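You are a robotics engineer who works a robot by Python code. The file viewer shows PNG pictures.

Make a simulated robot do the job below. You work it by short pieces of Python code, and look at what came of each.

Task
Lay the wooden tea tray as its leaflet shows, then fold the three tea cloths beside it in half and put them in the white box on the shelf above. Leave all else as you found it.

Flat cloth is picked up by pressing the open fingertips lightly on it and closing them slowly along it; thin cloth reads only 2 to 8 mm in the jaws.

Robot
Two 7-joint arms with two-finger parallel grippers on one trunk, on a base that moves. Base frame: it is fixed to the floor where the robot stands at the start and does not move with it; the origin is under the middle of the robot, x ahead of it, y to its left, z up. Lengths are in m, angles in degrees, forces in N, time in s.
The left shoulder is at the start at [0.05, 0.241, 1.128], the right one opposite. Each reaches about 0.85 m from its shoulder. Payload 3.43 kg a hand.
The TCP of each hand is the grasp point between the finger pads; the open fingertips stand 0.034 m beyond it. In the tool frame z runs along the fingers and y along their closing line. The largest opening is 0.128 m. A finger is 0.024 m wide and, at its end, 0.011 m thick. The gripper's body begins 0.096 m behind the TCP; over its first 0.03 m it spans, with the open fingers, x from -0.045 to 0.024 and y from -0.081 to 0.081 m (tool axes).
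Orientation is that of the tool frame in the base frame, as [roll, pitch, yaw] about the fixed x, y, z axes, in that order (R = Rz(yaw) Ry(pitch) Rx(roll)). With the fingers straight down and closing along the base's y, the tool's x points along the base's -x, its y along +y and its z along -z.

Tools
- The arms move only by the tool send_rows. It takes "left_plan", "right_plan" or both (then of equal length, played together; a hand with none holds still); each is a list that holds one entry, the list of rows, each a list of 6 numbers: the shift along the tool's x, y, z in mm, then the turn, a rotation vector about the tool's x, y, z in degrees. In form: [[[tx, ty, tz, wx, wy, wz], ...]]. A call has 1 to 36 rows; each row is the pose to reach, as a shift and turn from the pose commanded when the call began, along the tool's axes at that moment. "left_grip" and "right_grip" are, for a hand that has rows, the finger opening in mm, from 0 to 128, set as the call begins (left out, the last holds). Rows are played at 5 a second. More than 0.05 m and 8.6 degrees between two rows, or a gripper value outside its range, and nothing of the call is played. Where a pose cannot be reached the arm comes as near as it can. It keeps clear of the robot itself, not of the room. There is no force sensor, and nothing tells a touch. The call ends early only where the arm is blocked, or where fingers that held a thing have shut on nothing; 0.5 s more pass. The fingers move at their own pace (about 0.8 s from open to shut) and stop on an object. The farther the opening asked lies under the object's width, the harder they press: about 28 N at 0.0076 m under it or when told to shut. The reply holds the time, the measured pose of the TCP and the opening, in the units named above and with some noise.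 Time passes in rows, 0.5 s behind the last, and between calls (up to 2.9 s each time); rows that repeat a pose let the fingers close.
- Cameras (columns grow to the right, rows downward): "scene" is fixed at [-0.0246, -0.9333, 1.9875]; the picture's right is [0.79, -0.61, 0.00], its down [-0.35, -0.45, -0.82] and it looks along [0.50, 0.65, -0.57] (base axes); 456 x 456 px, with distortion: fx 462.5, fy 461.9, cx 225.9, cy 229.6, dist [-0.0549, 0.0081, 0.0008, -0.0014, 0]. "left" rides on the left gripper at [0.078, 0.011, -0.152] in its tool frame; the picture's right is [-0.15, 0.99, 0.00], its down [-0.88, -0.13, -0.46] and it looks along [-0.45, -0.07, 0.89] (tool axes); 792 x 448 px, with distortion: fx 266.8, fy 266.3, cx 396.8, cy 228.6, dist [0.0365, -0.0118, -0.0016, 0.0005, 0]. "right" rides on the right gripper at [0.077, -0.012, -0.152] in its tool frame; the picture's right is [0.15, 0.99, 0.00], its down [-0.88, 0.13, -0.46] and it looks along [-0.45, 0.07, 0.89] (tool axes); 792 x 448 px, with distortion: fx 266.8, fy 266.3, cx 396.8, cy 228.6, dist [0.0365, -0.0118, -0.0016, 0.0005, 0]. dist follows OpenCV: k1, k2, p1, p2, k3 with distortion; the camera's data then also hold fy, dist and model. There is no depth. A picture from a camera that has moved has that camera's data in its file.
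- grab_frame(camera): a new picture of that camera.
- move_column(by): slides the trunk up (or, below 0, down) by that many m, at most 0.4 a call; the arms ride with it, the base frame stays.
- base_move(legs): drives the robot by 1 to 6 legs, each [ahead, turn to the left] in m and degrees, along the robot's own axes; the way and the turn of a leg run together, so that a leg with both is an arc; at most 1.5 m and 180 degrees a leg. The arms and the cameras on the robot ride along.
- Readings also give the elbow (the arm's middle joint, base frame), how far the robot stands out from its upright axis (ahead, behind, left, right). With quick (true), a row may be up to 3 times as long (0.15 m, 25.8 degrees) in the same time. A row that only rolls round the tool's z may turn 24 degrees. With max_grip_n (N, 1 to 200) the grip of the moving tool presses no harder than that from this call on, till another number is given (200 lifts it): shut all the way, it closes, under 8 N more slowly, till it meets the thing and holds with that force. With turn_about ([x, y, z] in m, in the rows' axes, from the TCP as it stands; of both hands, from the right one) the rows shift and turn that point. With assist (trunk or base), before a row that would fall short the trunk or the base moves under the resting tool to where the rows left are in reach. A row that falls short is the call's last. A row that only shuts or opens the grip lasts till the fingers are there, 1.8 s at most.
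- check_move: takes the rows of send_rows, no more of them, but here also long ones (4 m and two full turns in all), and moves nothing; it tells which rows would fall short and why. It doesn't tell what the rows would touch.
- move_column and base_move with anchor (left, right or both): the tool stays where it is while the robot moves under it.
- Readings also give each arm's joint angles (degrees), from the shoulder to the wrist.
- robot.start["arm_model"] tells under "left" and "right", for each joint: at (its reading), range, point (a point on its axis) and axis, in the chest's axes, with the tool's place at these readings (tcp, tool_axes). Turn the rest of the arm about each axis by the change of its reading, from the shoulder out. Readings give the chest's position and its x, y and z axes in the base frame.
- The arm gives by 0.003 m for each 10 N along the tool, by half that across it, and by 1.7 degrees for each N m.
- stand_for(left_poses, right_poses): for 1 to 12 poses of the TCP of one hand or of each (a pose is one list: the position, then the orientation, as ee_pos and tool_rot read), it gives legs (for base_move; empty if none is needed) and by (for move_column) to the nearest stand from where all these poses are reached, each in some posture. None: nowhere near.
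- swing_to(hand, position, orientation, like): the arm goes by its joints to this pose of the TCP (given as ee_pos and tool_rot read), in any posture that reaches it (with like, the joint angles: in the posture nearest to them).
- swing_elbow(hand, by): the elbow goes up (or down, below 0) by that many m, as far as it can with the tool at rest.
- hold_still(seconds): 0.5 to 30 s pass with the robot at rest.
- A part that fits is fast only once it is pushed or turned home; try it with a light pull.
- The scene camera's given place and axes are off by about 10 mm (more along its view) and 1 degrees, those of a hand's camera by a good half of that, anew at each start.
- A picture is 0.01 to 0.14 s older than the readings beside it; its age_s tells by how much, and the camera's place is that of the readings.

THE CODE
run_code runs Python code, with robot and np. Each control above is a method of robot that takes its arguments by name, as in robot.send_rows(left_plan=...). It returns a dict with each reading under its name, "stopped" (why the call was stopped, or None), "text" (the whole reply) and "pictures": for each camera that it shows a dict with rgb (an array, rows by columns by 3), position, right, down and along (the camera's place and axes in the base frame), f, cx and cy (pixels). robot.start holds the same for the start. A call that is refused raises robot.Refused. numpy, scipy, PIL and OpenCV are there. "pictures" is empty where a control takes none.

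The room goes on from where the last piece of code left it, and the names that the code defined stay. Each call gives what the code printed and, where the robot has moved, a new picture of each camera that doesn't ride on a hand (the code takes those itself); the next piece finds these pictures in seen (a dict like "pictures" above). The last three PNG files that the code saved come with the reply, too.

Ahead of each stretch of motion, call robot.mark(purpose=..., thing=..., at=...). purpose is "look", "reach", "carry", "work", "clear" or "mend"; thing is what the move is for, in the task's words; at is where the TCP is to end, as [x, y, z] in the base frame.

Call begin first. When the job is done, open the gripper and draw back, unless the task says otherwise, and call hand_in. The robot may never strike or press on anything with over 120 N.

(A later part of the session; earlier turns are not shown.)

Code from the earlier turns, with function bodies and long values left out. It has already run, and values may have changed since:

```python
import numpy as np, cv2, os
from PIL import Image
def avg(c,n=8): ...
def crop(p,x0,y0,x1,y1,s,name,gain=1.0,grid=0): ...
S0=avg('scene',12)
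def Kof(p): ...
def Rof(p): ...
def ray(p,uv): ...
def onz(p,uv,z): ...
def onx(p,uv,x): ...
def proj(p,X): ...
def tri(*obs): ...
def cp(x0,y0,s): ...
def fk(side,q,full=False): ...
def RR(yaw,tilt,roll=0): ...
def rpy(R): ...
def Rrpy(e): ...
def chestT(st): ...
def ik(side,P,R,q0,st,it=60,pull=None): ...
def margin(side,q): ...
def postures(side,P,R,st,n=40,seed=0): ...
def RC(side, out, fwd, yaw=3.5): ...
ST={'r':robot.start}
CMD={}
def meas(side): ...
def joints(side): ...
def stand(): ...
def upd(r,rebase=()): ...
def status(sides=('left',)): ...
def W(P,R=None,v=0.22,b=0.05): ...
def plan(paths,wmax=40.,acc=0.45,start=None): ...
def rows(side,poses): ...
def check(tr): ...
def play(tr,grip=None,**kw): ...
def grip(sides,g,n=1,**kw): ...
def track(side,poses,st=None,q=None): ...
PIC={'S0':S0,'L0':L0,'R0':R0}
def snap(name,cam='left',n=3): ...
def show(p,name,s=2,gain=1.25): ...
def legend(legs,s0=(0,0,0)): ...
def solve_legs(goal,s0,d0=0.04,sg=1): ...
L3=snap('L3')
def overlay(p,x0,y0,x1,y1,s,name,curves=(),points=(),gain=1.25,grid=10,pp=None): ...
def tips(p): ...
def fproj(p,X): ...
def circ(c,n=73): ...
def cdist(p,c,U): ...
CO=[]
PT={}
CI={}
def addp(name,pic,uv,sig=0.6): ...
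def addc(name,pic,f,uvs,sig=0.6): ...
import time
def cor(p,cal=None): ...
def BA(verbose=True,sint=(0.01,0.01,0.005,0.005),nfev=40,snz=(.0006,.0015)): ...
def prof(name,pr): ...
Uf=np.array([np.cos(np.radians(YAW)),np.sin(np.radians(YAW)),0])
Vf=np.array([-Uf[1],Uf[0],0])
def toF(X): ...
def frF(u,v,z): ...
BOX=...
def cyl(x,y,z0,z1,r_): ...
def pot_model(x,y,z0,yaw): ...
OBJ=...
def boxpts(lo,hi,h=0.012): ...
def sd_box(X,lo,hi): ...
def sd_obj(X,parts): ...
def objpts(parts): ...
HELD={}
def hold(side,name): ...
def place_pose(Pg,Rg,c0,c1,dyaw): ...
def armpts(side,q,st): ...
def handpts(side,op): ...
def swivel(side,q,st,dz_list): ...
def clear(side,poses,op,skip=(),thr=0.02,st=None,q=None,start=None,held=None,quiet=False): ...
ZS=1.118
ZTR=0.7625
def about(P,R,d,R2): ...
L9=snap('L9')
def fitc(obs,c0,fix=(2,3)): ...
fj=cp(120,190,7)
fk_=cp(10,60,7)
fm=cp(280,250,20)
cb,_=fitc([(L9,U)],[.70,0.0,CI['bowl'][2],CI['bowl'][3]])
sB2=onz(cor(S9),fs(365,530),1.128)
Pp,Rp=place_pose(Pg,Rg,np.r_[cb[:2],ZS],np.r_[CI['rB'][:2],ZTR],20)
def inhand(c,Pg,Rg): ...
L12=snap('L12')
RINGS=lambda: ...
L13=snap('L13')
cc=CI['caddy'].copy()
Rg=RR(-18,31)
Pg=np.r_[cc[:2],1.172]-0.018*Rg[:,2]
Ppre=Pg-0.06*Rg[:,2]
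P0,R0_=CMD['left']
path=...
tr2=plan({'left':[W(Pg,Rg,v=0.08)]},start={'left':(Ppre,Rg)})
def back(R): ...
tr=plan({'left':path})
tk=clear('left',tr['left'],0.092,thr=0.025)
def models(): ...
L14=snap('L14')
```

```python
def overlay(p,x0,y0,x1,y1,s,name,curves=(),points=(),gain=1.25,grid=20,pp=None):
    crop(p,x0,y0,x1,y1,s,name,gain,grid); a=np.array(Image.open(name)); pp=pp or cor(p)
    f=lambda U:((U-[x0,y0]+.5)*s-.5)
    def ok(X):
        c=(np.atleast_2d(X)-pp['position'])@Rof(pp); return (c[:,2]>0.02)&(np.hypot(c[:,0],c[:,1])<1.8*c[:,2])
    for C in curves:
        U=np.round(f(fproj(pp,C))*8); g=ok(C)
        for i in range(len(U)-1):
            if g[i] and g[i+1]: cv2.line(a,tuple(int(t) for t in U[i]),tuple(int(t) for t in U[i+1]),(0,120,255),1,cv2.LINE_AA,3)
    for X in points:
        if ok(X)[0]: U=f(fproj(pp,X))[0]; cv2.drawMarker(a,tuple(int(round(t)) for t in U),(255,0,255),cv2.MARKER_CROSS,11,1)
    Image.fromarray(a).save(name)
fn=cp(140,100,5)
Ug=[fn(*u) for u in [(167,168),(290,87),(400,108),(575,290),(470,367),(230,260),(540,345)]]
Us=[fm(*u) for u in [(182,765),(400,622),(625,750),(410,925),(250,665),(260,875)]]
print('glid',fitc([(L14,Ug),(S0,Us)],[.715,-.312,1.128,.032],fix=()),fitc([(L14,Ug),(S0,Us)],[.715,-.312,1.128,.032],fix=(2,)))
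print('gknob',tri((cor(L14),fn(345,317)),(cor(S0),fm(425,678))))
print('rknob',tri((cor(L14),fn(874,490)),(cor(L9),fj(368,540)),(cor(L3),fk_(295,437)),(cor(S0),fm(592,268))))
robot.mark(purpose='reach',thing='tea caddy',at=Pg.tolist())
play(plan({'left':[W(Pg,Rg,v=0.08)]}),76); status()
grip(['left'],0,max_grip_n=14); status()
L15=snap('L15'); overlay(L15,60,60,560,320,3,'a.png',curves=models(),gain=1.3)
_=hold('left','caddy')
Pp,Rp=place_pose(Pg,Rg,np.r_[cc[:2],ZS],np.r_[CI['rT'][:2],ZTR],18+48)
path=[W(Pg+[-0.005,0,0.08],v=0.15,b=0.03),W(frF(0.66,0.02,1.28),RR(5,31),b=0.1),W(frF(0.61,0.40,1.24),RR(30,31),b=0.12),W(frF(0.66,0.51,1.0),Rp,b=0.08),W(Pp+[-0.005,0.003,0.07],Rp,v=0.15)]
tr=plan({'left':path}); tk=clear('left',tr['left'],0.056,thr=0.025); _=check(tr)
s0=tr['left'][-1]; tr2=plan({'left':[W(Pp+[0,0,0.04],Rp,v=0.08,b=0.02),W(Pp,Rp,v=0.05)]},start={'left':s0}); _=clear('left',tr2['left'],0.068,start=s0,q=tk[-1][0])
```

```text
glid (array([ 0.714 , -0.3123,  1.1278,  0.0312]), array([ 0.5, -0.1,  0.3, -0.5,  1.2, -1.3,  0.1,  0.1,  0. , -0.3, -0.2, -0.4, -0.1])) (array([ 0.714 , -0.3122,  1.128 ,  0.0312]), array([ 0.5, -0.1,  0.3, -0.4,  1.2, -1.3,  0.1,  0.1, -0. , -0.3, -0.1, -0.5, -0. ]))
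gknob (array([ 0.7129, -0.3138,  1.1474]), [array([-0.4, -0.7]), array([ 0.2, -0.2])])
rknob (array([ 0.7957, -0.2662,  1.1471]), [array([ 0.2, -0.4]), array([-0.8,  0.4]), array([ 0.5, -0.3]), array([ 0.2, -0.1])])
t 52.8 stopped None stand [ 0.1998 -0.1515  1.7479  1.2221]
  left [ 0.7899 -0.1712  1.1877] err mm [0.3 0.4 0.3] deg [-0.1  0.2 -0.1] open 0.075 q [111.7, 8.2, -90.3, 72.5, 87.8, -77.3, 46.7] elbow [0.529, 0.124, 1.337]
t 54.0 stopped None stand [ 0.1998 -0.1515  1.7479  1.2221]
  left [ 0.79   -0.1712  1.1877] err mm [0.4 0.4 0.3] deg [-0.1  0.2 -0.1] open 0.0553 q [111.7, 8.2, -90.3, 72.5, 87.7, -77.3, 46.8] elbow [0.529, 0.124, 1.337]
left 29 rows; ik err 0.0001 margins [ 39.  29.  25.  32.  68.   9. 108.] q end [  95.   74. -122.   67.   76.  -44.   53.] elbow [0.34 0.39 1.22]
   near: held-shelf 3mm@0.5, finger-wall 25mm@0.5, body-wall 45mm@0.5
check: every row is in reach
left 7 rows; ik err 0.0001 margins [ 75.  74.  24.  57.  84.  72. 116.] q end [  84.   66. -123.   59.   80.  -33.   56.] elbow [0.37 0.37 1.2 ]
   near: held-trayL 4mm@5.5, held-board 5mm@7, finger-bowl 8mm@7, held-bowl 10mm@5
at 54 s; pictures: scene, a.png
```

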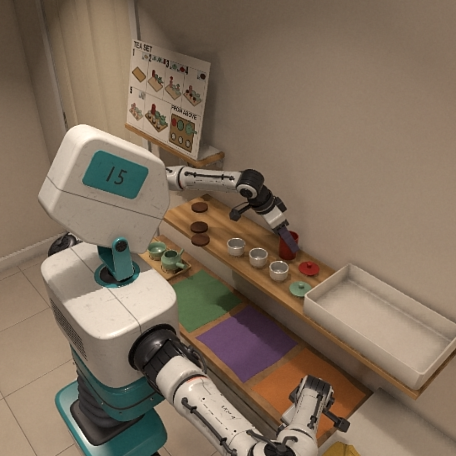

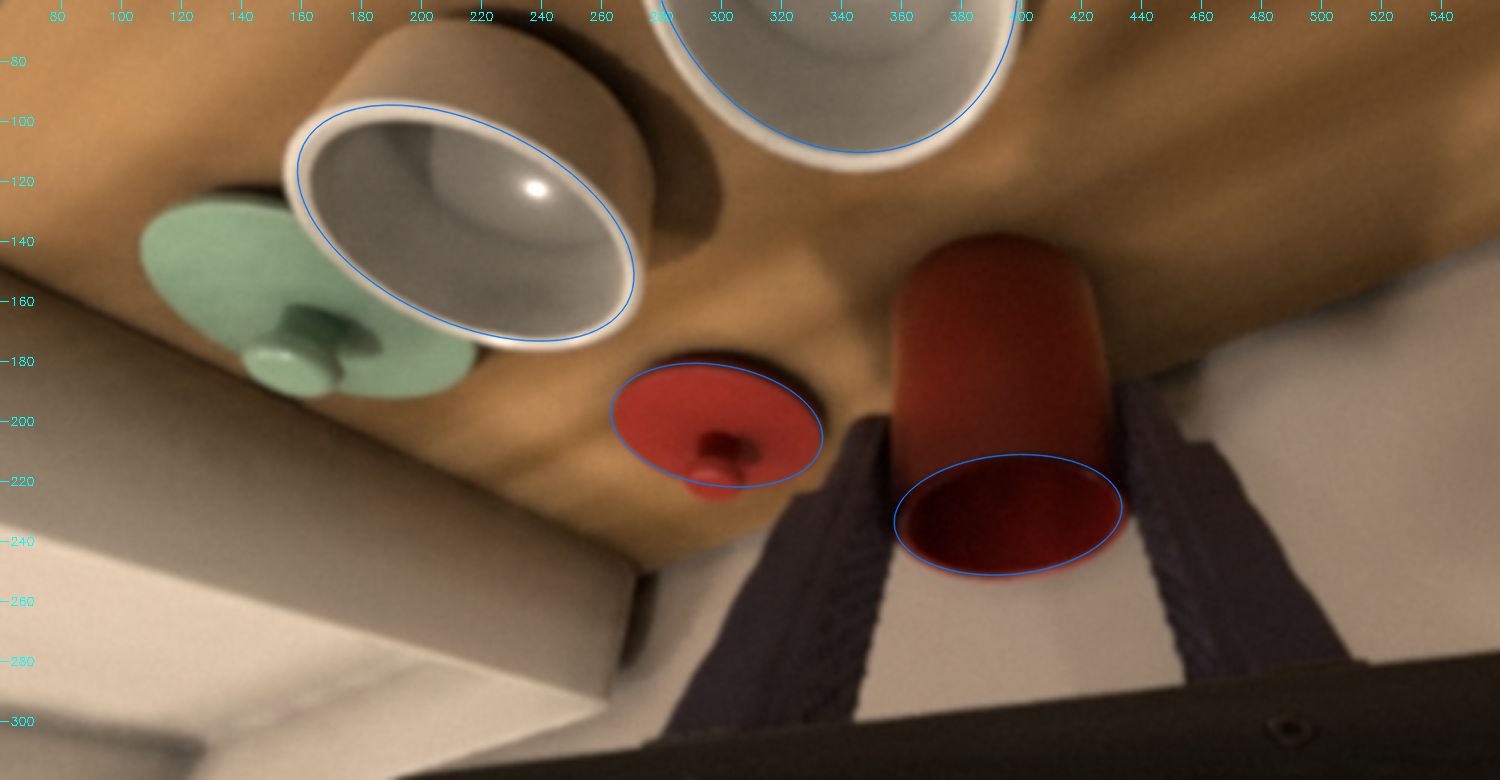

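```python
robot.mark(purpose='carry',thing='tea caddy',at=Pp.tolist())
play(tr); status()
L16=snap('L16')
overlay(L16,100,0,600,320,3,'a.png',curves=RINGS()+[inhand(cc,Pg,Rg),inhand([*cc[:2],ZS,.0277],Pg,Rg),circ([*CI['rP'][:2],ZTR+CI['pot'][2]-ZS,.0274]),circ([*CI['rB'][:2],ZTR+cb[2]-ZS,cb[3]])],gain=1.2)
```

```text
t 60.2 stopped None stand [ 0.1999 -0.1515  1.7536  1.222 ]
  left [0.6862 0.55   0.9014] err mm [-0.3  0.2 -0.5] deg [ 0.1  0.1 -0.1] open 0.0553 q [95.5, 73.6, -122.1, 67.1, 76.2, -43.6, 52.3] elbow [0.338, 0.387, 1.2209]
at 60 s; pictures: scene, a.png
```

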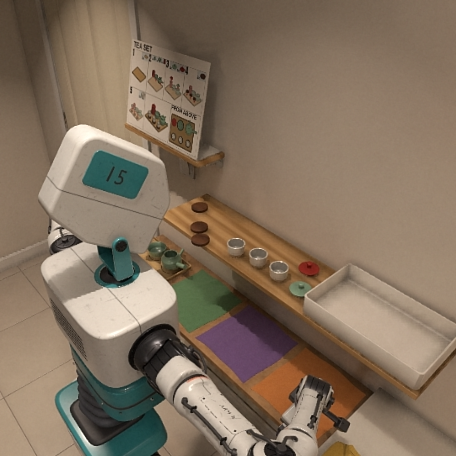

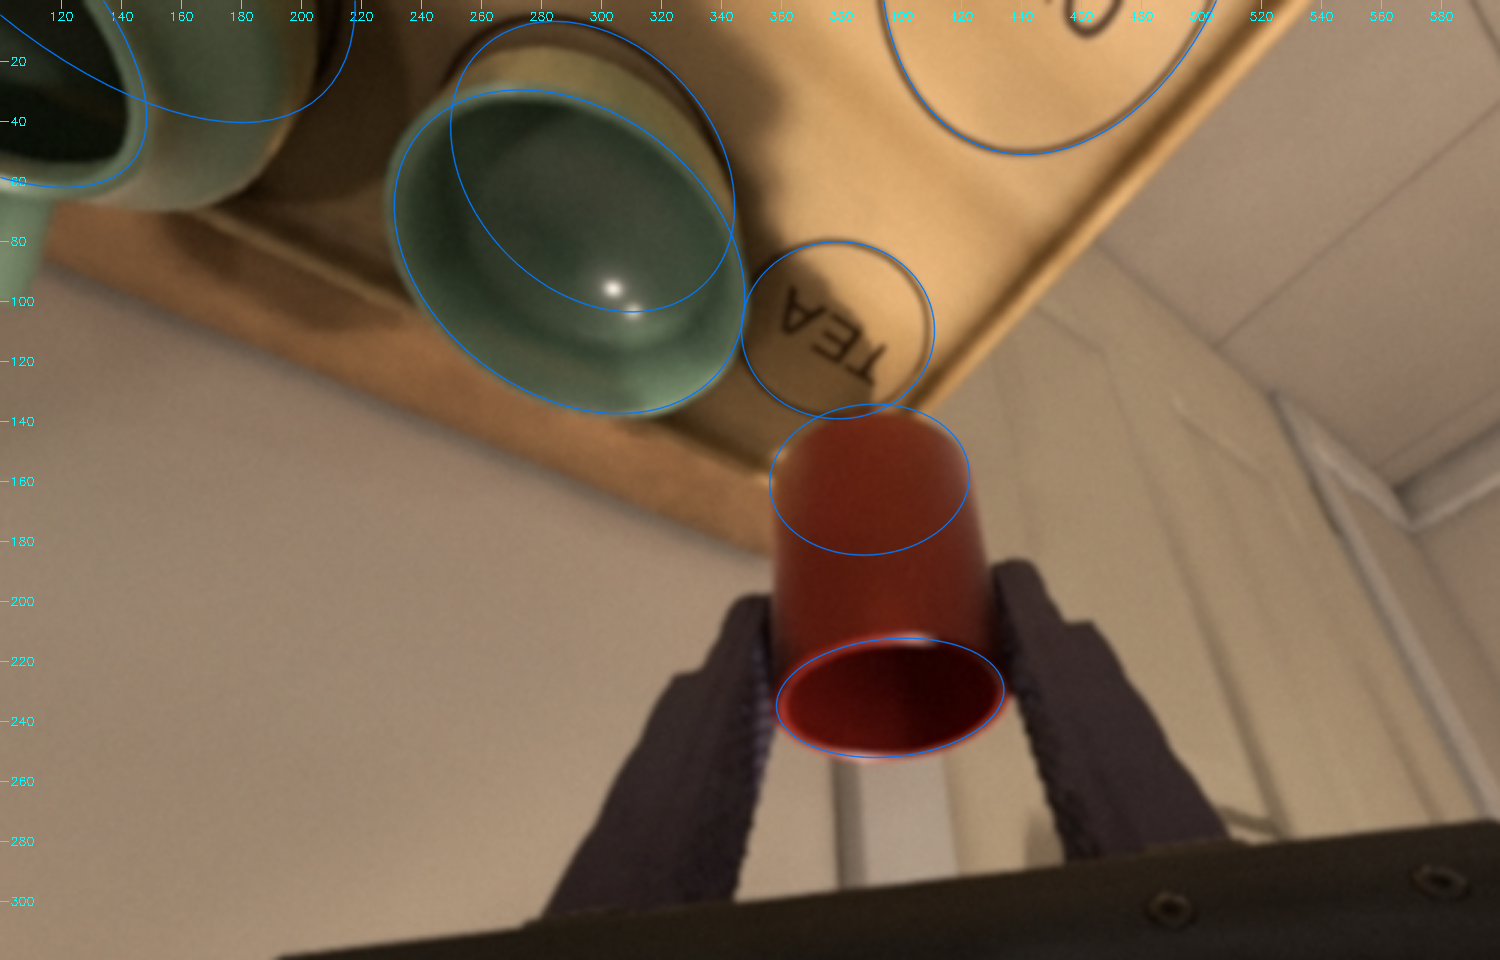

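```python
dT=-0.001*Vf-0.0004*Uf; Pp=Pp+dT
play(plan({'left':[W(Pp+[0,0,0.04],Rp,v=0.08,b=0.02),W(Pp,Rp,v=0.05)]})); status()
robot.mark(purpose='clear',thing='tea caddy',at=Pp.tolist())
grip(['left'],68); status(); HELD.pop('left')
cadT=np.r_[CI['rT'][:2]+dT[:2],ZTR+cc[2]-ZS,cc[3]]; potT=np.r_[CI['rP'][:2],ZTR+CI['pot'][2]-ZS,CI['pot'][3]]; bowlT=np.r_[CI['rB'][:2],ZTR+cb[2]-ZS,cb[3]]
OBJ['caddy']=[cyl(*cadT[:2],ZTR,cadT[2],.0278)]
L17=snap('L17'); overlay(L17,100,0,600,320,3,'a.png',curves=RINGS()+[circ(cadT),circ(potT),circ(bowlT)],gain=1.2)
gl=np.array([0.7137,-0.3127,1.128,0.0312]); rl=np.array([0.7958,-0.2659,1.128,0.0302])
def lid_model(c,z0): return [cyl(*c[:2],z0,z0+.010,c[3]),cyl(*c[:2],z0,z0+.0135,.016),cyl(*c[:2],z0,z0+.0295,.008)]
OBJ['glid']=lid_model(gl,ZS); OBJ['rlid']=lid_model(rl,ZS)
def corner_pose(R,X): return np.array(X)-R@[0.012,0,0.034]
Rg=RR(-32,28); Pg=corner_pose(Rg,np.r_[gl[:2],1.1355]+0.004*back(Rg)); Ppre=Pg-0.045*Rg[:,2]+[0,0,0.01]
P0,R0_=CMD['left']
path=[W(P0+0.012*back(R0_)+[0,0,0.065],v=0.1,b=0.025),W(frF(0.65,0.48,1.02),RR(35,31),b=0.08),W(frF(0.61,0.36,1.24),RR(20,31),b=0.1),W(frF(0.64,-0.2,1.265),RR(-22,30),b=0.1),W(Ppre,Rg)]
tr=plan({'left':path}); tk=clear('left',tr['left'][:6],0.068,thr=0.025); tk=clear('left',tr['left'],0.04,thr=0.03,skip=('caddy',)); _=check(tr)
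tr2=plan({'left':[W(Pg,Rg,v=0.06)]},start={'left':(Ppre,Rg)}); _=clear('left',tr2['left'],0.036,start=(Ppre,Rg),q=tk[-1][0])
print(meas('right'),ST['r']['right_elbow'])
```

```text
t 62.1 stopped None stand [ 0.1997 -0.1517  1.7536  1.222 ]
  left [0.6914 0.5457 0.8329] err mm [ 0.2 -0.1  1. ] deg [ 0.  -0.1 -0.2] open 0.0553 q [83.2, 66.9, -121.9, 59.2, 78.5, -33.5, 55.9] elbow [0.369, 0.374, 1.195]
t 62.9 stopped None stand [ 0.1998 -0.1516  1.7479  1.222 ]
  left [0.6912 0.5452 0.8315] err mm [ 0.  -0.6 -0.4] deg [ 0.  -0.1 -0.2] open 0.0682 q [83.1, 66.9, -122.0, 59.3, 78.3, -33.3, 56.2] elbow [0.369, 0.373, 1.195]
left 6 rows; ik err 0.0001 margins [ 62.  56.  25.  57.  86.  56. 115.] q end [ 108.   91. -114.   87.   70.  -59.   41.] elbow [0.25 0.4  1.22]
   near: finger-caddy 6mm@1.5, finger-bowl 8mm@0.5
left 30 rows; ik err 0.0001 margins [ 41.  17.  25.  26.  63.  11. 110.] q end [118.  -6. -86.  70.  97. -80.  45.] elbow [0.51 0.05 1.37]
   near: finger-bowl 12mm@0.5, finger-cup3 29mm@29.5, finger-trayL 29mm@0.5
check: every row is in reach
left 6 rows; ik err 0.0000 margins [ 52.  15.  57.  67.  67.  35. 126.] q end [114.  -8. -90.  69.  93. -75.  46.] elbow [0.52 0.04 1.34]
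   near: finger-glid 5mm@6, finger-cup3 14mm@6, finger-shelf 16mm@6
(array([ 0.541 , -0.5112,  0.9297]), array([[ 0.0995, -0.9659,  0.2392],
       [-0.9626, -0.0325,  0.269 ],
       [-0.2521, -0.257 , -0.933 ]])) [0.244, -0.695, 1.284]
at 63 s; pictures: scene, a.png
```

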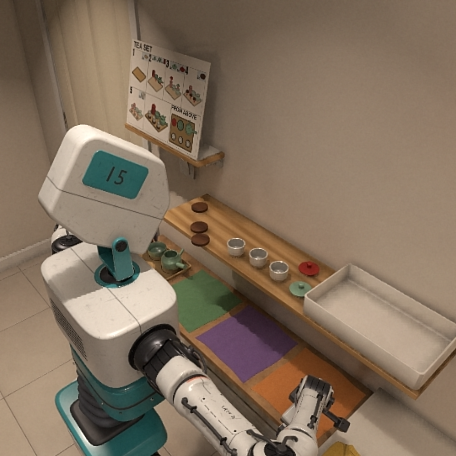

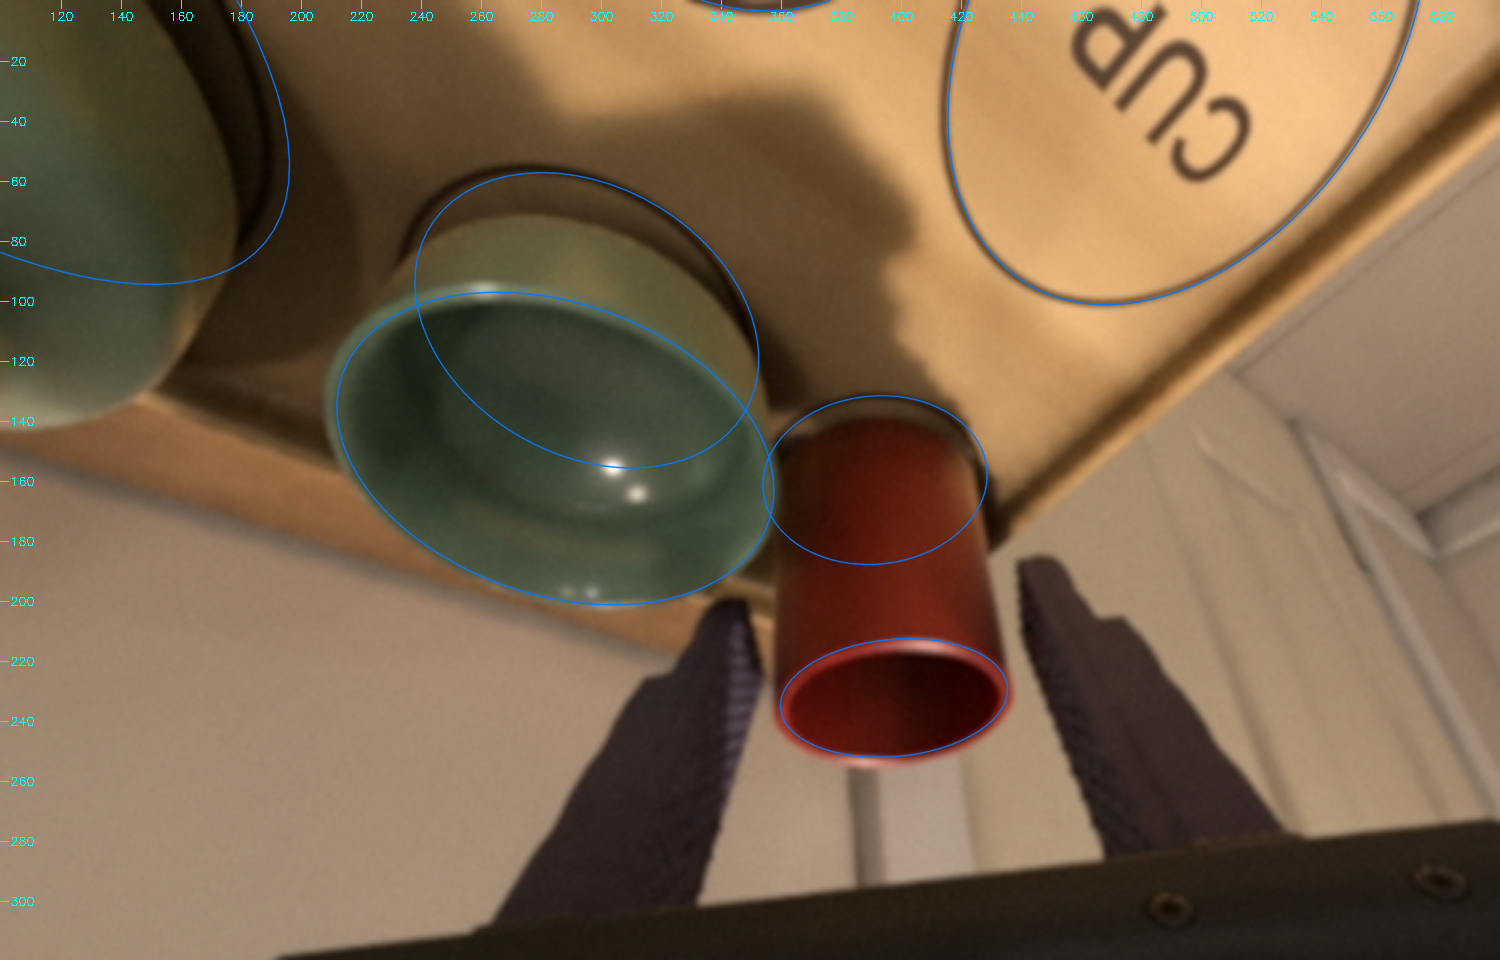

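```python
ZTR=0.7635
robot.mark(purpose='reach',thing='teapot lid',at=Pg.tolist())
play(tr); status()
L18=snap('L18'); overlay(L18,230,60,560,290,4.5,'a.png',curves=models()+[circ(gl),circ([*gl[:2],1.1474,.0075])],gain=1.2)
```

```text
t 69.3 stopped None stand [ 0.1998 -0.1515  1.7536  1.2231]
  left [ 0.6881 -0.2962  1.2206] err mm [ 0.3  0.3 -0.3] deg [ 0.1 -0.  -0.1] open 0.0682 q [116.7, -6.4, -84.0, 69.7, 94.3, -81.6, 45.6] elbow [0.516, 0.045, 1.362]
at 69 s; pictures: scene, a.png
```

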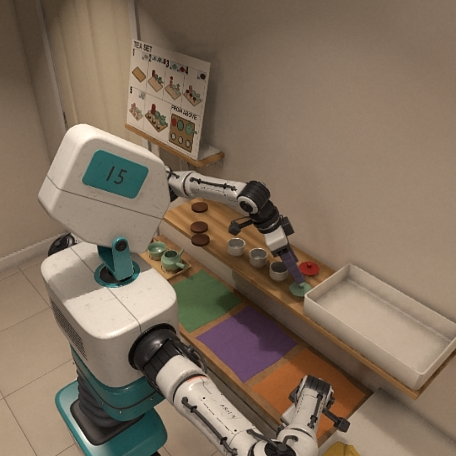

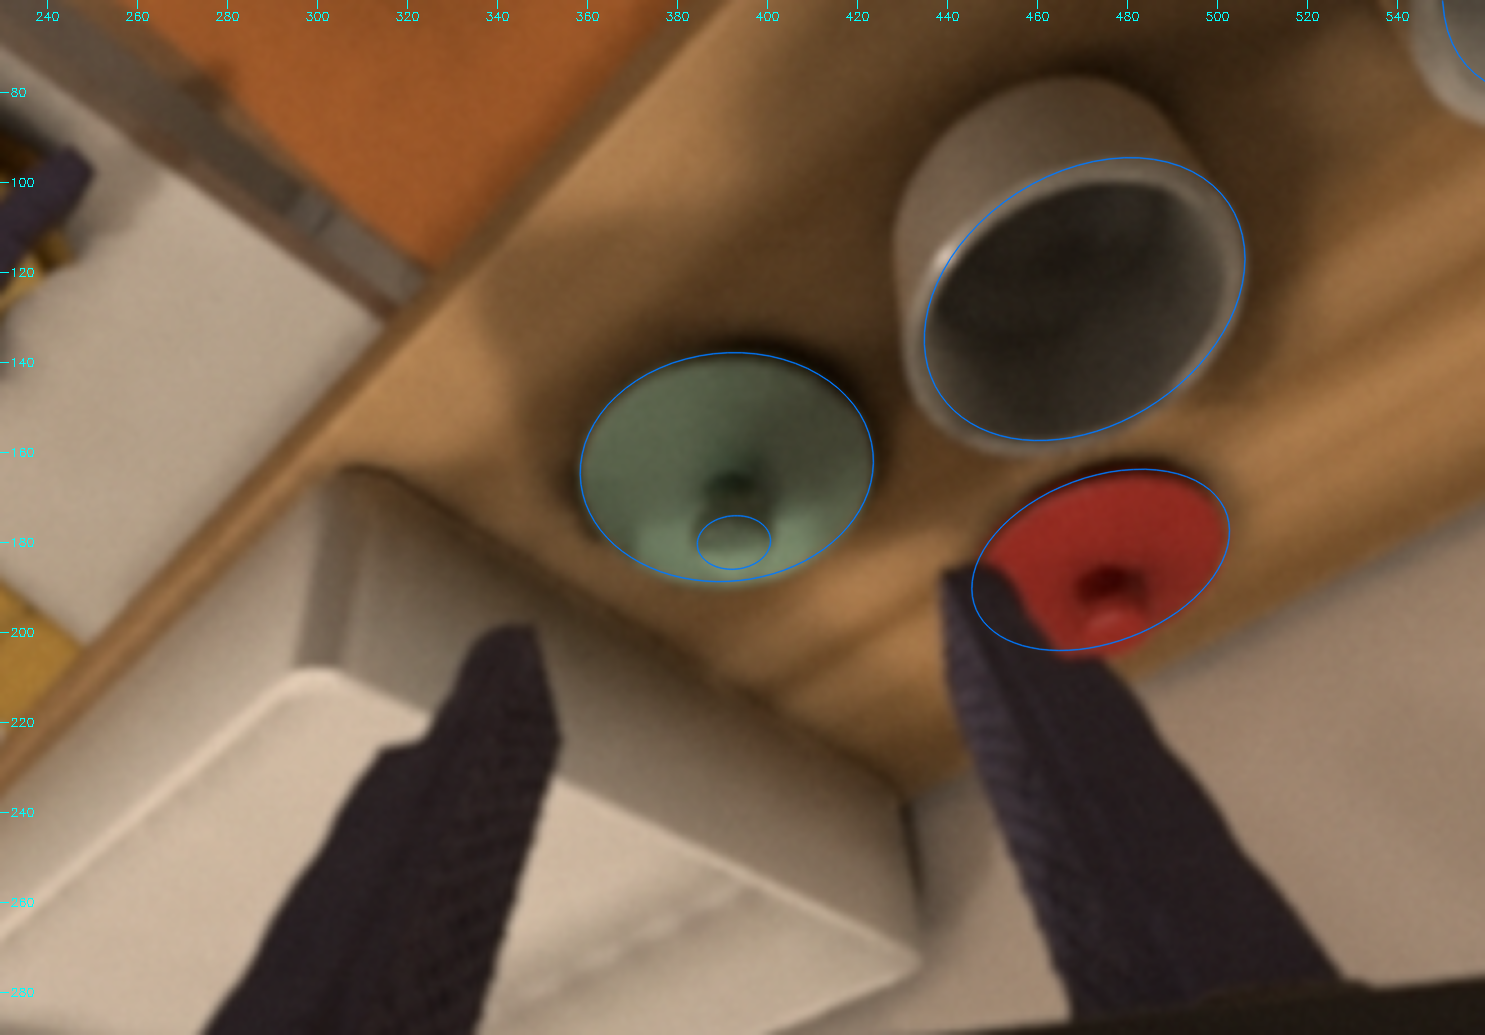

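```python
play(plan({'left':[W(Pg,Rg,v=0.055)]}),36); status()
L19=snap('L19'); overlay(L19,320,130,480,250,9,'a.png',curves=[circ(gl),circ([*gl[:2],1.1474,.0075])],gain=1.7,points=tips(L19),grid=10)
```

```text
t 70.8 stopped None stand [ 0.2    -0.1516  1.7479  1.2238]
  left [ 0.7059 -0.3077  1.1712] err mm [0.1 0.  0. ] deg [ 0.1  0.2 -0. ] open 0.0382 q [112.1, -8.2, -88.1, 68.7, 91.2, -76.7, 45.9] elbow [0.526, 0.036, 1.339]
at 71 s; pictures: scene, a.png
```

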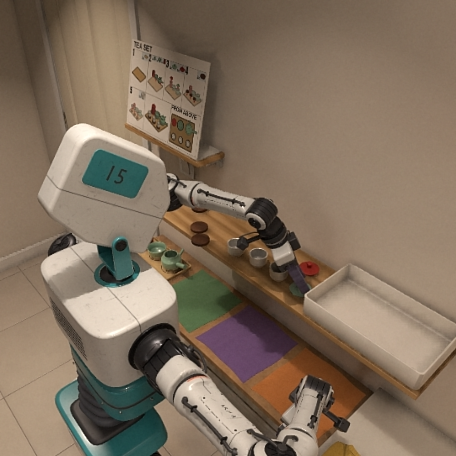

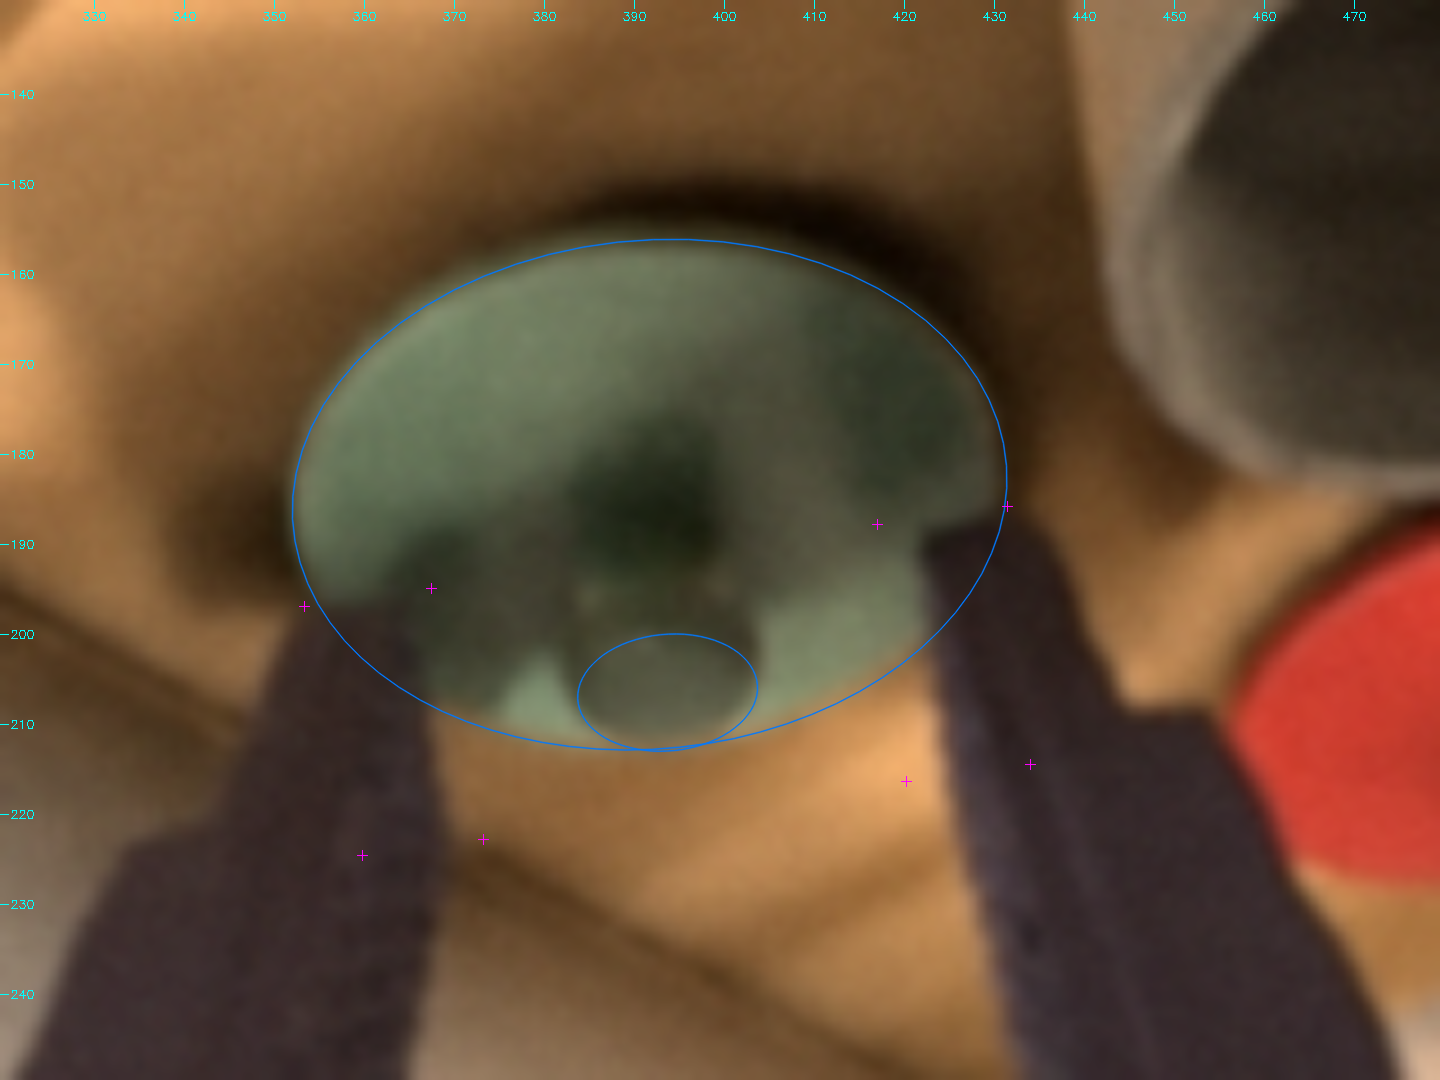

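```python
grip(['left'],0,max_grip_n=14); status()
L20=snap('L20'); overlay(L20,320,130,480,250,9,'a.png',curves=[circ(gl),circ([*gl[:2],1.1474,.0075])],gain=1.7,points=tips(L20),grid=10)
_=hold('left','glid')
potT[2]+=0.001; cadT[2]+=0.001; bowlT[2]+=0.001
OBJ['pot']=pot_model(*potT[:2],ZTR,3.6)
Pp,Rp=place_pose(Pg,Rg,gl[:3],np.r_[potT[:2],potT[2]+0.003],32+8)
path=[W(Pg+[-0.005,0,0.075],v=0.15,b=0.03),W(frF(0.64,-0.1,1.255),RR(-15,28),b=0.1),W(frF(0.61,0.36,1.22),RR(10,28),b=0.12),W(frF(0.64,0.36,0.98),Rp,b=0.08),W(Pp+[0,0,0.03],Rp,v=0.15)]
tr=plan({'left':path}); tk=clear('left',tr['left'],0.016,thr=0.025); _=check(tr)
```

```text
t 72.3 stopped None stand [ 0.1998 -0.1515  1.7479  1.2238]
  left [ 0.7059 -0.3074  1.1714] err mm [0.1 0.3 0.2] deg [ 0.1  0.1 -0. ] open 0.0168 q [112.1, -8.2, -88.1, 68.7, 91.2, -76.8, 45.9] elbow [0.526, 0.036, 1.339]
left 29 rows; ik err 0.0000 margins [ 47.  14.  31.  27.  64.  13. 113.] q end [  95.   79. -116.   92.   77.  -43.   27.] elbow [0.31 0.39 1.22]
   near: held-shelf 3mm@0.5, held-cup3 20mm@2.5, finger-shelf 21mm@0.5, held-pot 22mm@29, finger-cup3 22mm@0.5, held-boxL 25mm@0.5, body-shelf 45mm@26.5
check: every row is in reach
at 72 s; pictures: scene, a.png
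```

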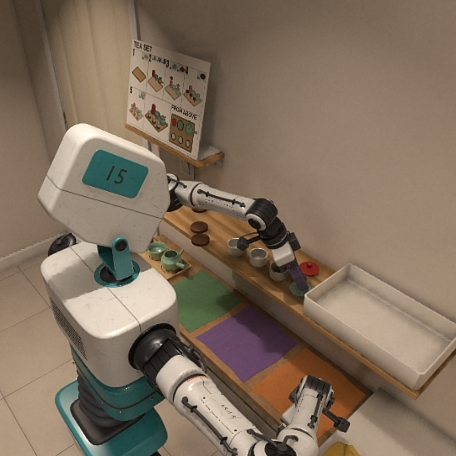

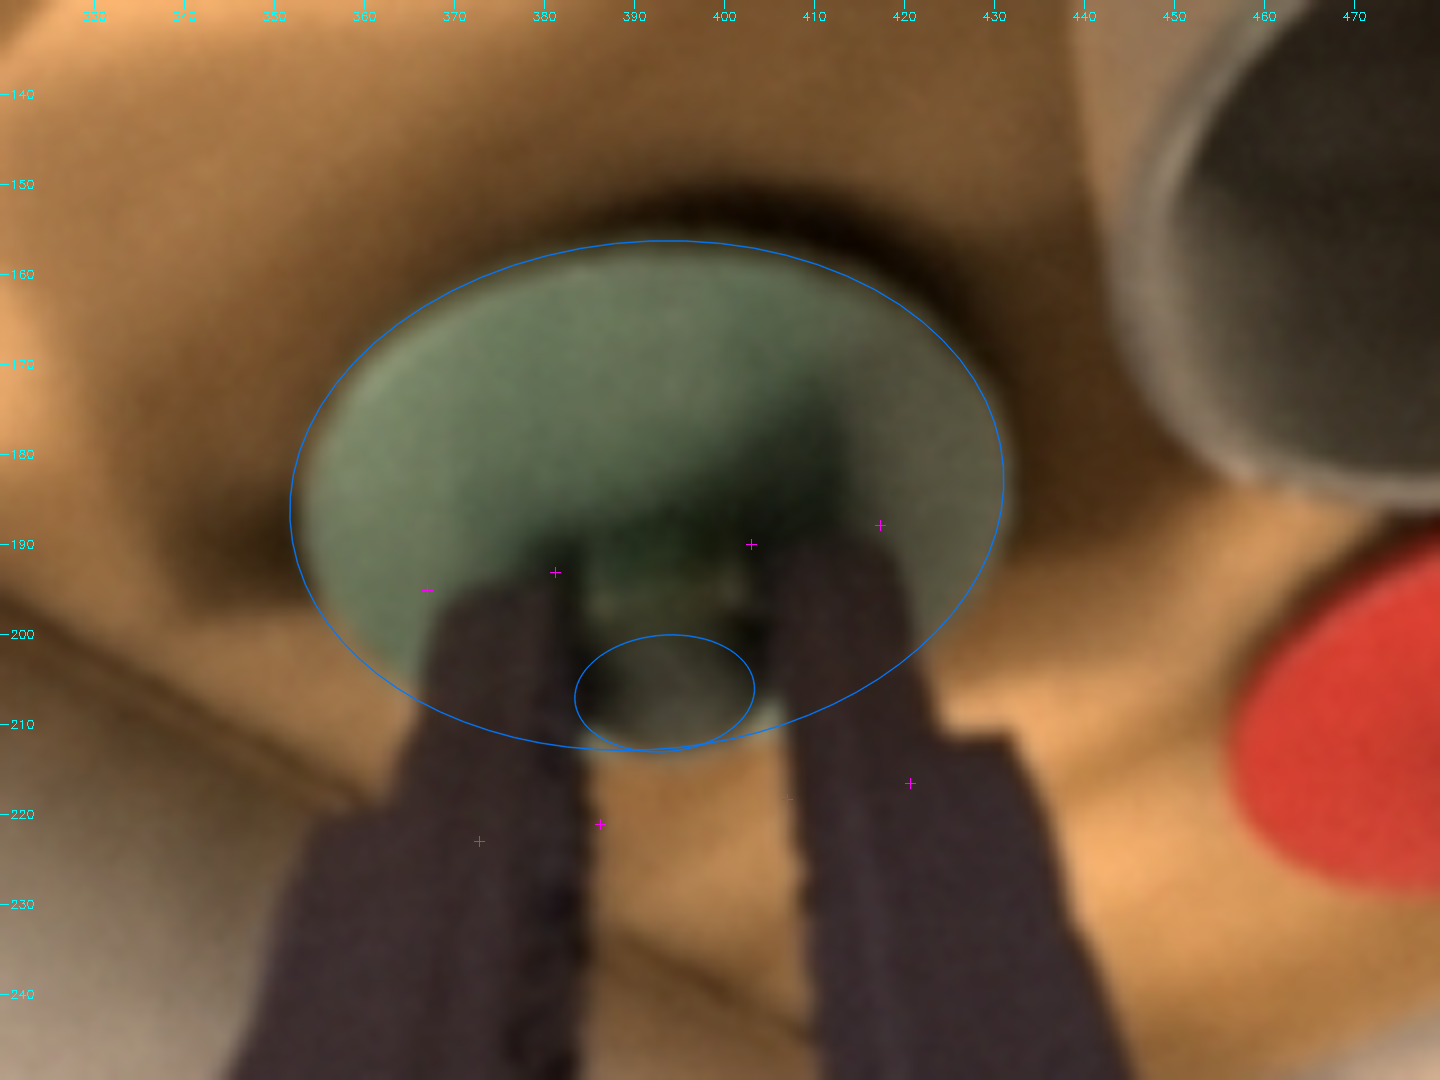

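```python
robot.mark(purpose='carry',thing='teapot lid',at=Pp.tolist())
play(tr); status()
L21=snap('L21'); overlay(L21,300,90,500,250,7,'a.png',curves=[circ(potT),inhand(gl,Pg,Rg)]+RINGS(),gain=1.4,grid=10)
overlay(L21,200,0,792,300,2.6,'b.png',curves=[circ(potT),circ(cadT),circ(bowlT)]+RINGS(),gain=1.2)
```

```text
t 78.5 stopped None stand [ 0.1998 -0.1515  1.7536  1.2229]
  left [0.6996 0.3749 0.9038] err mm [ 0.3  0.7 -0.4] deg [0.1 0.2 0. ] open 0.0168 q [95.1, 78.6, -116.2, 91.8, 77.4, -43.1, 26.6] elbow [0.312, 0.394, 1.221]
at 79 s; pictures: scene, a.png, b.png
```

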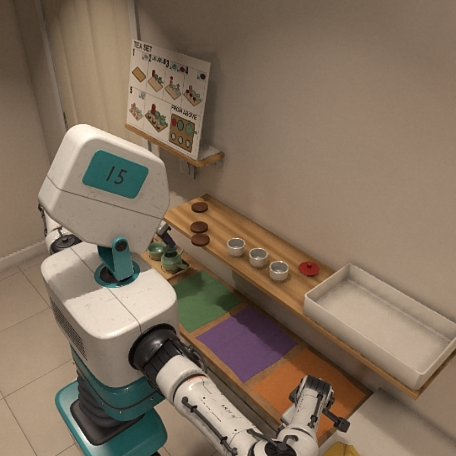

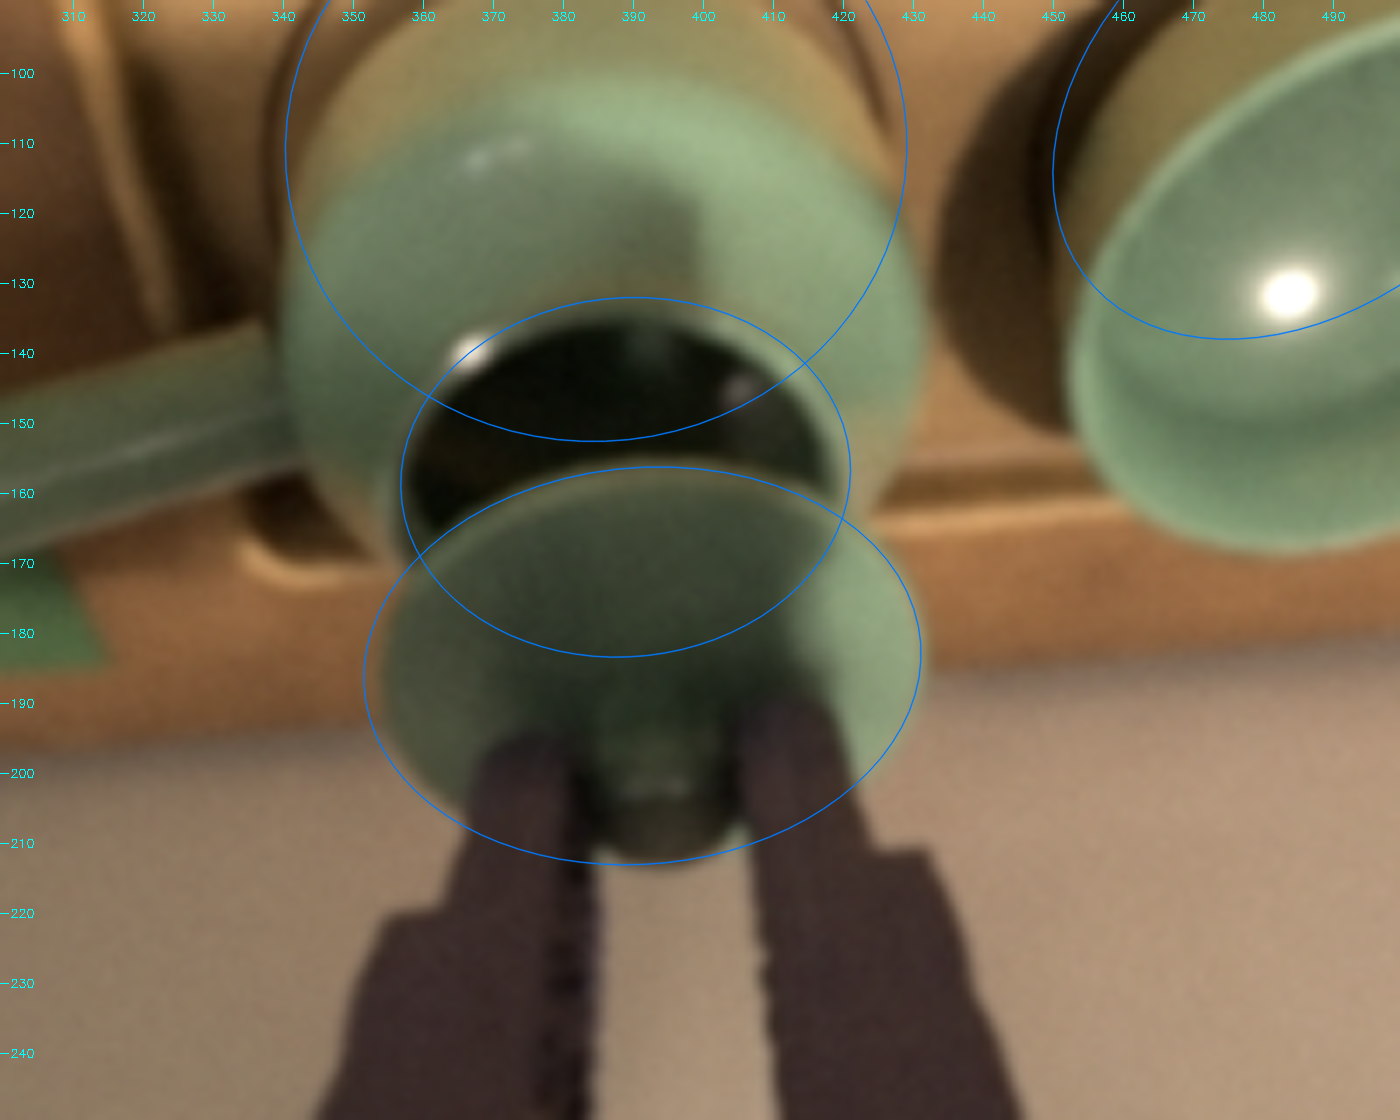

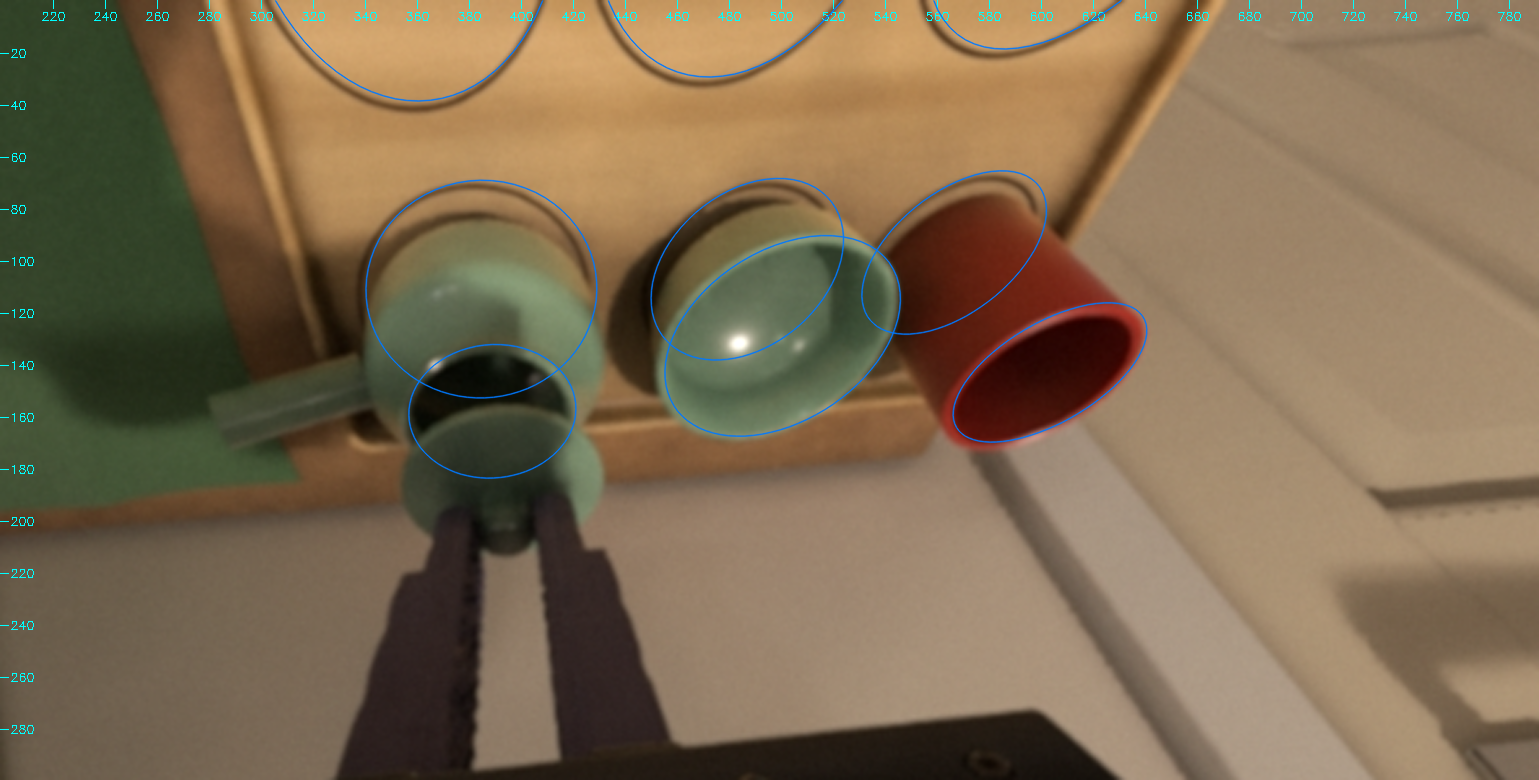

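```python
from scipy.ndimage import map_coordinates, gaussian_filter1d
def ridge(p,c,sign=-1,n=48,w=5,thr=0.05,keep=None):
    pp=cor(p); X=circ(c,n+1)[:-1]; U=fproj(pp,X); T=np.roll(U,-1,0)-np.roll(U,1,0); N=np.stack([T[:,1],-T[:,0]],1); N/=np.linalg.norm(N,axis=1)[:,None]
    cc_=(X-pp['position'])@Rof(pp); G=np.log(p['rgb'].mean(2)+5); out=[]; t=np.arange(-w-4,w+4.01,.25)
    for u,nn,c3 in zip(U,N,cc_):
        if c3[2]<.03 or np.hypot(*c3[:2])>1.6*c3[2] or not(10<u[0]<780 and 8<u[1]<440): continue
        if keep is not None and not keep(u): continue
        pr=gaussian_filter1d(map_coordinates(G,[u[1]+t*nn[1],u[0]+t*nn[0]],order=1,mode='nearest'),2)*sign
        sc=np.minimum(pr[16:-16]-pr[:-32],pr[16:-16]-pr[32:]); i=sc.argmax()
        if sc[i]>thr:
            j=i+16; j=j-4+pr[j-4:j+5].argmax(); out.append(u+t[j]*nn)
    return np.array(out)
def autoc(name,pic,keep=None,sig=1.0,**kw):
    U=ridge(PIC[pic],CI[name],keep=keep,**kw)
    if len(U)<4: print(name,pic,'few'); return
    d=cdist(cor(PIC[pic]),CI[name],U); U=U[::max(1,len(U)//8)]; CO.append((name,pic,U,sig)); print(name,pic,len(U),'res mean %.1f sd %.1f'%(d.mean(),d.std()))
for nm,pic,kp in [('rR','L7',None),('rM','L7',None),('rL','L7',None),('rM','L12',None),('rL','L12',None),('rB','L12',lambda u:u[1]<148),('rT','L12',lambda u:u[1]<150),('rM','L13',None),('rL','L13',None),
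  ('rL','L16',None),('rT','L16',lambda u:u[1]<130 and u[0]>352),('rL','L17',None),('rR','L21',None),('rM','L21',None),('rL','L21',None),('rP','L21',lambda u:u[1]<105),('rP','L8',lambda u:u[1]<160),('rB','L21',lambda u:u[1]<80),('rT','L21',lambda u:u[1]<74)]:
    autoc(nm,pic,kp,sig=0.7,thr=0.08)
CI['potT']=potT.copy(); CI['cadT']=cadT.copy()
fo=cp(300,90,7); fp_=cp(150,0,3); fq=cp(200,0,2.6); fr_=cp(100,0,3); f8=cp(250,100,4)
addc('potT','L21',fo,[(392,490),(468,353),(620,302),(760,342),(842,470)],0.6)
addc('potT','L12',fp_,[(155,270),(248,197),(360,235),(446,365),(400,425),(326,437),(215,380)],0.7)
addc('potT','L13',fp_,[(15,520),(100,450),(206,454),(340,505),(430,600),(300,678),(130,640)],0.9)
addc('potT','L8',f8,[(433,597),(520,527),(660,515),(757,578),(680,645),(535,668)],0.6)
addc('cadT','L21',fq,[(948,418),(985,445),(1080,405),(1139,330),(1100,305),(1020,332)],0.7)
addc('cadT','L17',fr_,[(781,708),(860,648),(922,643),(1008,692),(950,745),(860,760)],0.6)
t0=time.time();BA(False); print(time.time()-t0)
for k in ('rT','rB','rP','rL','rM','rR','potT','cadT','pot','sA','sC','cup1','cup2','cup3','rlid'): print(k,CI[k])
print(potT,cadT,PT['g_fl'],PT['shelf_fl'])
```

```text
rR L7 9 res mean 0.9 sd 1.2
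rM L7 8 res mean -0.2 sd 1.0
rL L7 10 res mean 0.1 sd 1.6
rM L12 10 res mean -0.1 sd 0.2
rL L12 9 res mean -0.3 sd 0.3
rB L12 10 res mean 0.1 sd 1.1
rT L12 10 res mean -0.3 sd 0.4
rM L13 9 res mean 0.4 sd 0.4
rL L13 10 res mean -0.2 sd 0.7
rL L16 10 res mean -0.4 sd 0.9
rT L16 9 res mean 0.1 sd 2.1
rL L17 9 res mean -0.3 sd 1.0
rR L21 15 res mean 2.5 sd 1.1
rM L21 13 res mean 2.3 sd 1.2
rL L21 9 res mean 2.4 sd 1.4
rP L21 10 res mean -2.0 sd 2.1
rP L8 15 res mean 0.0 sd 0.2
rB L21 8 res mean -3.3 sd 1.0
rT L21 11 res mean -3.2 sd 1.6
rms 0.6394252767750238 chi2 363.8895692751461
  big ('rL', 'L0') [0.1 0.2 0.8 0.5 2.3 1.8]
  big ('cup1', 'L9') [ 0.4 -0.4 -2.5  1.5 -0.3 -2.6]
  big ('cup2', 'L9') [-0.1 -0.3 -2.3  0.3 -0.1 -1.7]
  big ('cup3', 'L9') [ 0.8 -0.6 -1.8  0.   0.1 -2.7]
  big ('rL', 'L7') [-0.1 -0.   0.1 -0.2 -0.3 -0.3 -0.1  4.6 -0.1 -0.1]
  big ('rT', 'L16') [ 4.1  5.5 -1.3 -0.6 -0.1  0.1  0.8  0.7 -0.8]
left [-0.2  3.2 -8.1] [0.19 0.4  0.03] [-0.0019 -0.0015 -0.0017  0.0008]
right [ 2.9 -3.8  3.8] [-0.   -0.29  0.08] [0.0049 0.002  0.0025 0.0041]
scene [-6.9  3.6  1.3] [-0.04  0.23  0.06] [ 0.0018 -0.0044  0.0002  0.0004]
25.059369802474976
rT [0.6977 0.5522 0.764  0.0311]
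rB [0.7017 0.4738 0.7641 0.0354]
rP [0.7076 0.3737 0.7642 0.0433]
rL [0.5914 0.5332 0.764  0.0404]
rM [0.5968 0.4451 0.7639 0.0404]
rR [0.6022 0.357  0.7641 0.0402]
potT [0.7079 0.3754 0.8279 0.0271]
cadT [0.6957 0.5513 0.8358 0.0259]
pot [0.7574 0.1061 1.1831 0.0275]
sA [0.6684 0.1033 1.1287 0.0285]
sC [0.7412 0.2018 1.1287 0.0285]
cup1 [ 0.6791 -0.0738  1.1598  0.0252]
cup2 [ 0.6977 -0.1519  1.1599  0.0253]
cup3 [ 0.7034 -0.2334  1.16    0.0251]
rlid [ 0.7952 -0.2658  1.1283  0.0301]
[0.7086 0.3755 0.8281 0.0275] [0.6974 0.5527 0.8345 0.0263] [0.5479 0.2763 0.7598] [0.6147 0.2597 1.1165]
at 79 s; pictures: none, as the robot has not moved
```

```python
ZS=1.119; ZTR=0.764; ZT=0.759; BOX['board'][1][2]=ZT; BOX['shelf'][1][2]=ZS
mouth,res_=fitc([(L21,[fo(*u) for u in [(392,490),(468,353),(620,302),(760,342),(842,470)]])],CI['potT']); print('mouth',mouth,res_)
Pm_,Rm_=meas('left')
zl=gl[2]+0.0005+Pm_[2]-L20['tcp'][0][2]
lid,res_=fitc([(L21,[fo(*u) for u in [(381,680),(420,765),(470,505),(650,465),(820,497),(927,655),(870,775)]])],[Pm_[0]+.008,Pm_[1],zl,.0305],fix=(2,)); print('lid',lid,res_)
print('offset mouth-lid',mouth[:3]-lid[:3])
overlay(L21,340,120,450,225,12,'a.png',curves=[circ(mouth),circ(lid)],gain=1.5,grid=10)
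```

```text
mouth [0.7087 0.3744 0.8279 0.0271] [ 0.5 -0.   0.1 -0.2  0.6]
lid [0.7072 0.3767 0.8609 0.0308] [-0.3 -0.6  1.6 -0.7 -0.6 -0.   0.8]
offset mouth-lid [ 0.0015 -0.0023 -0.033 ]
at 79 s; pictures: a.png
```

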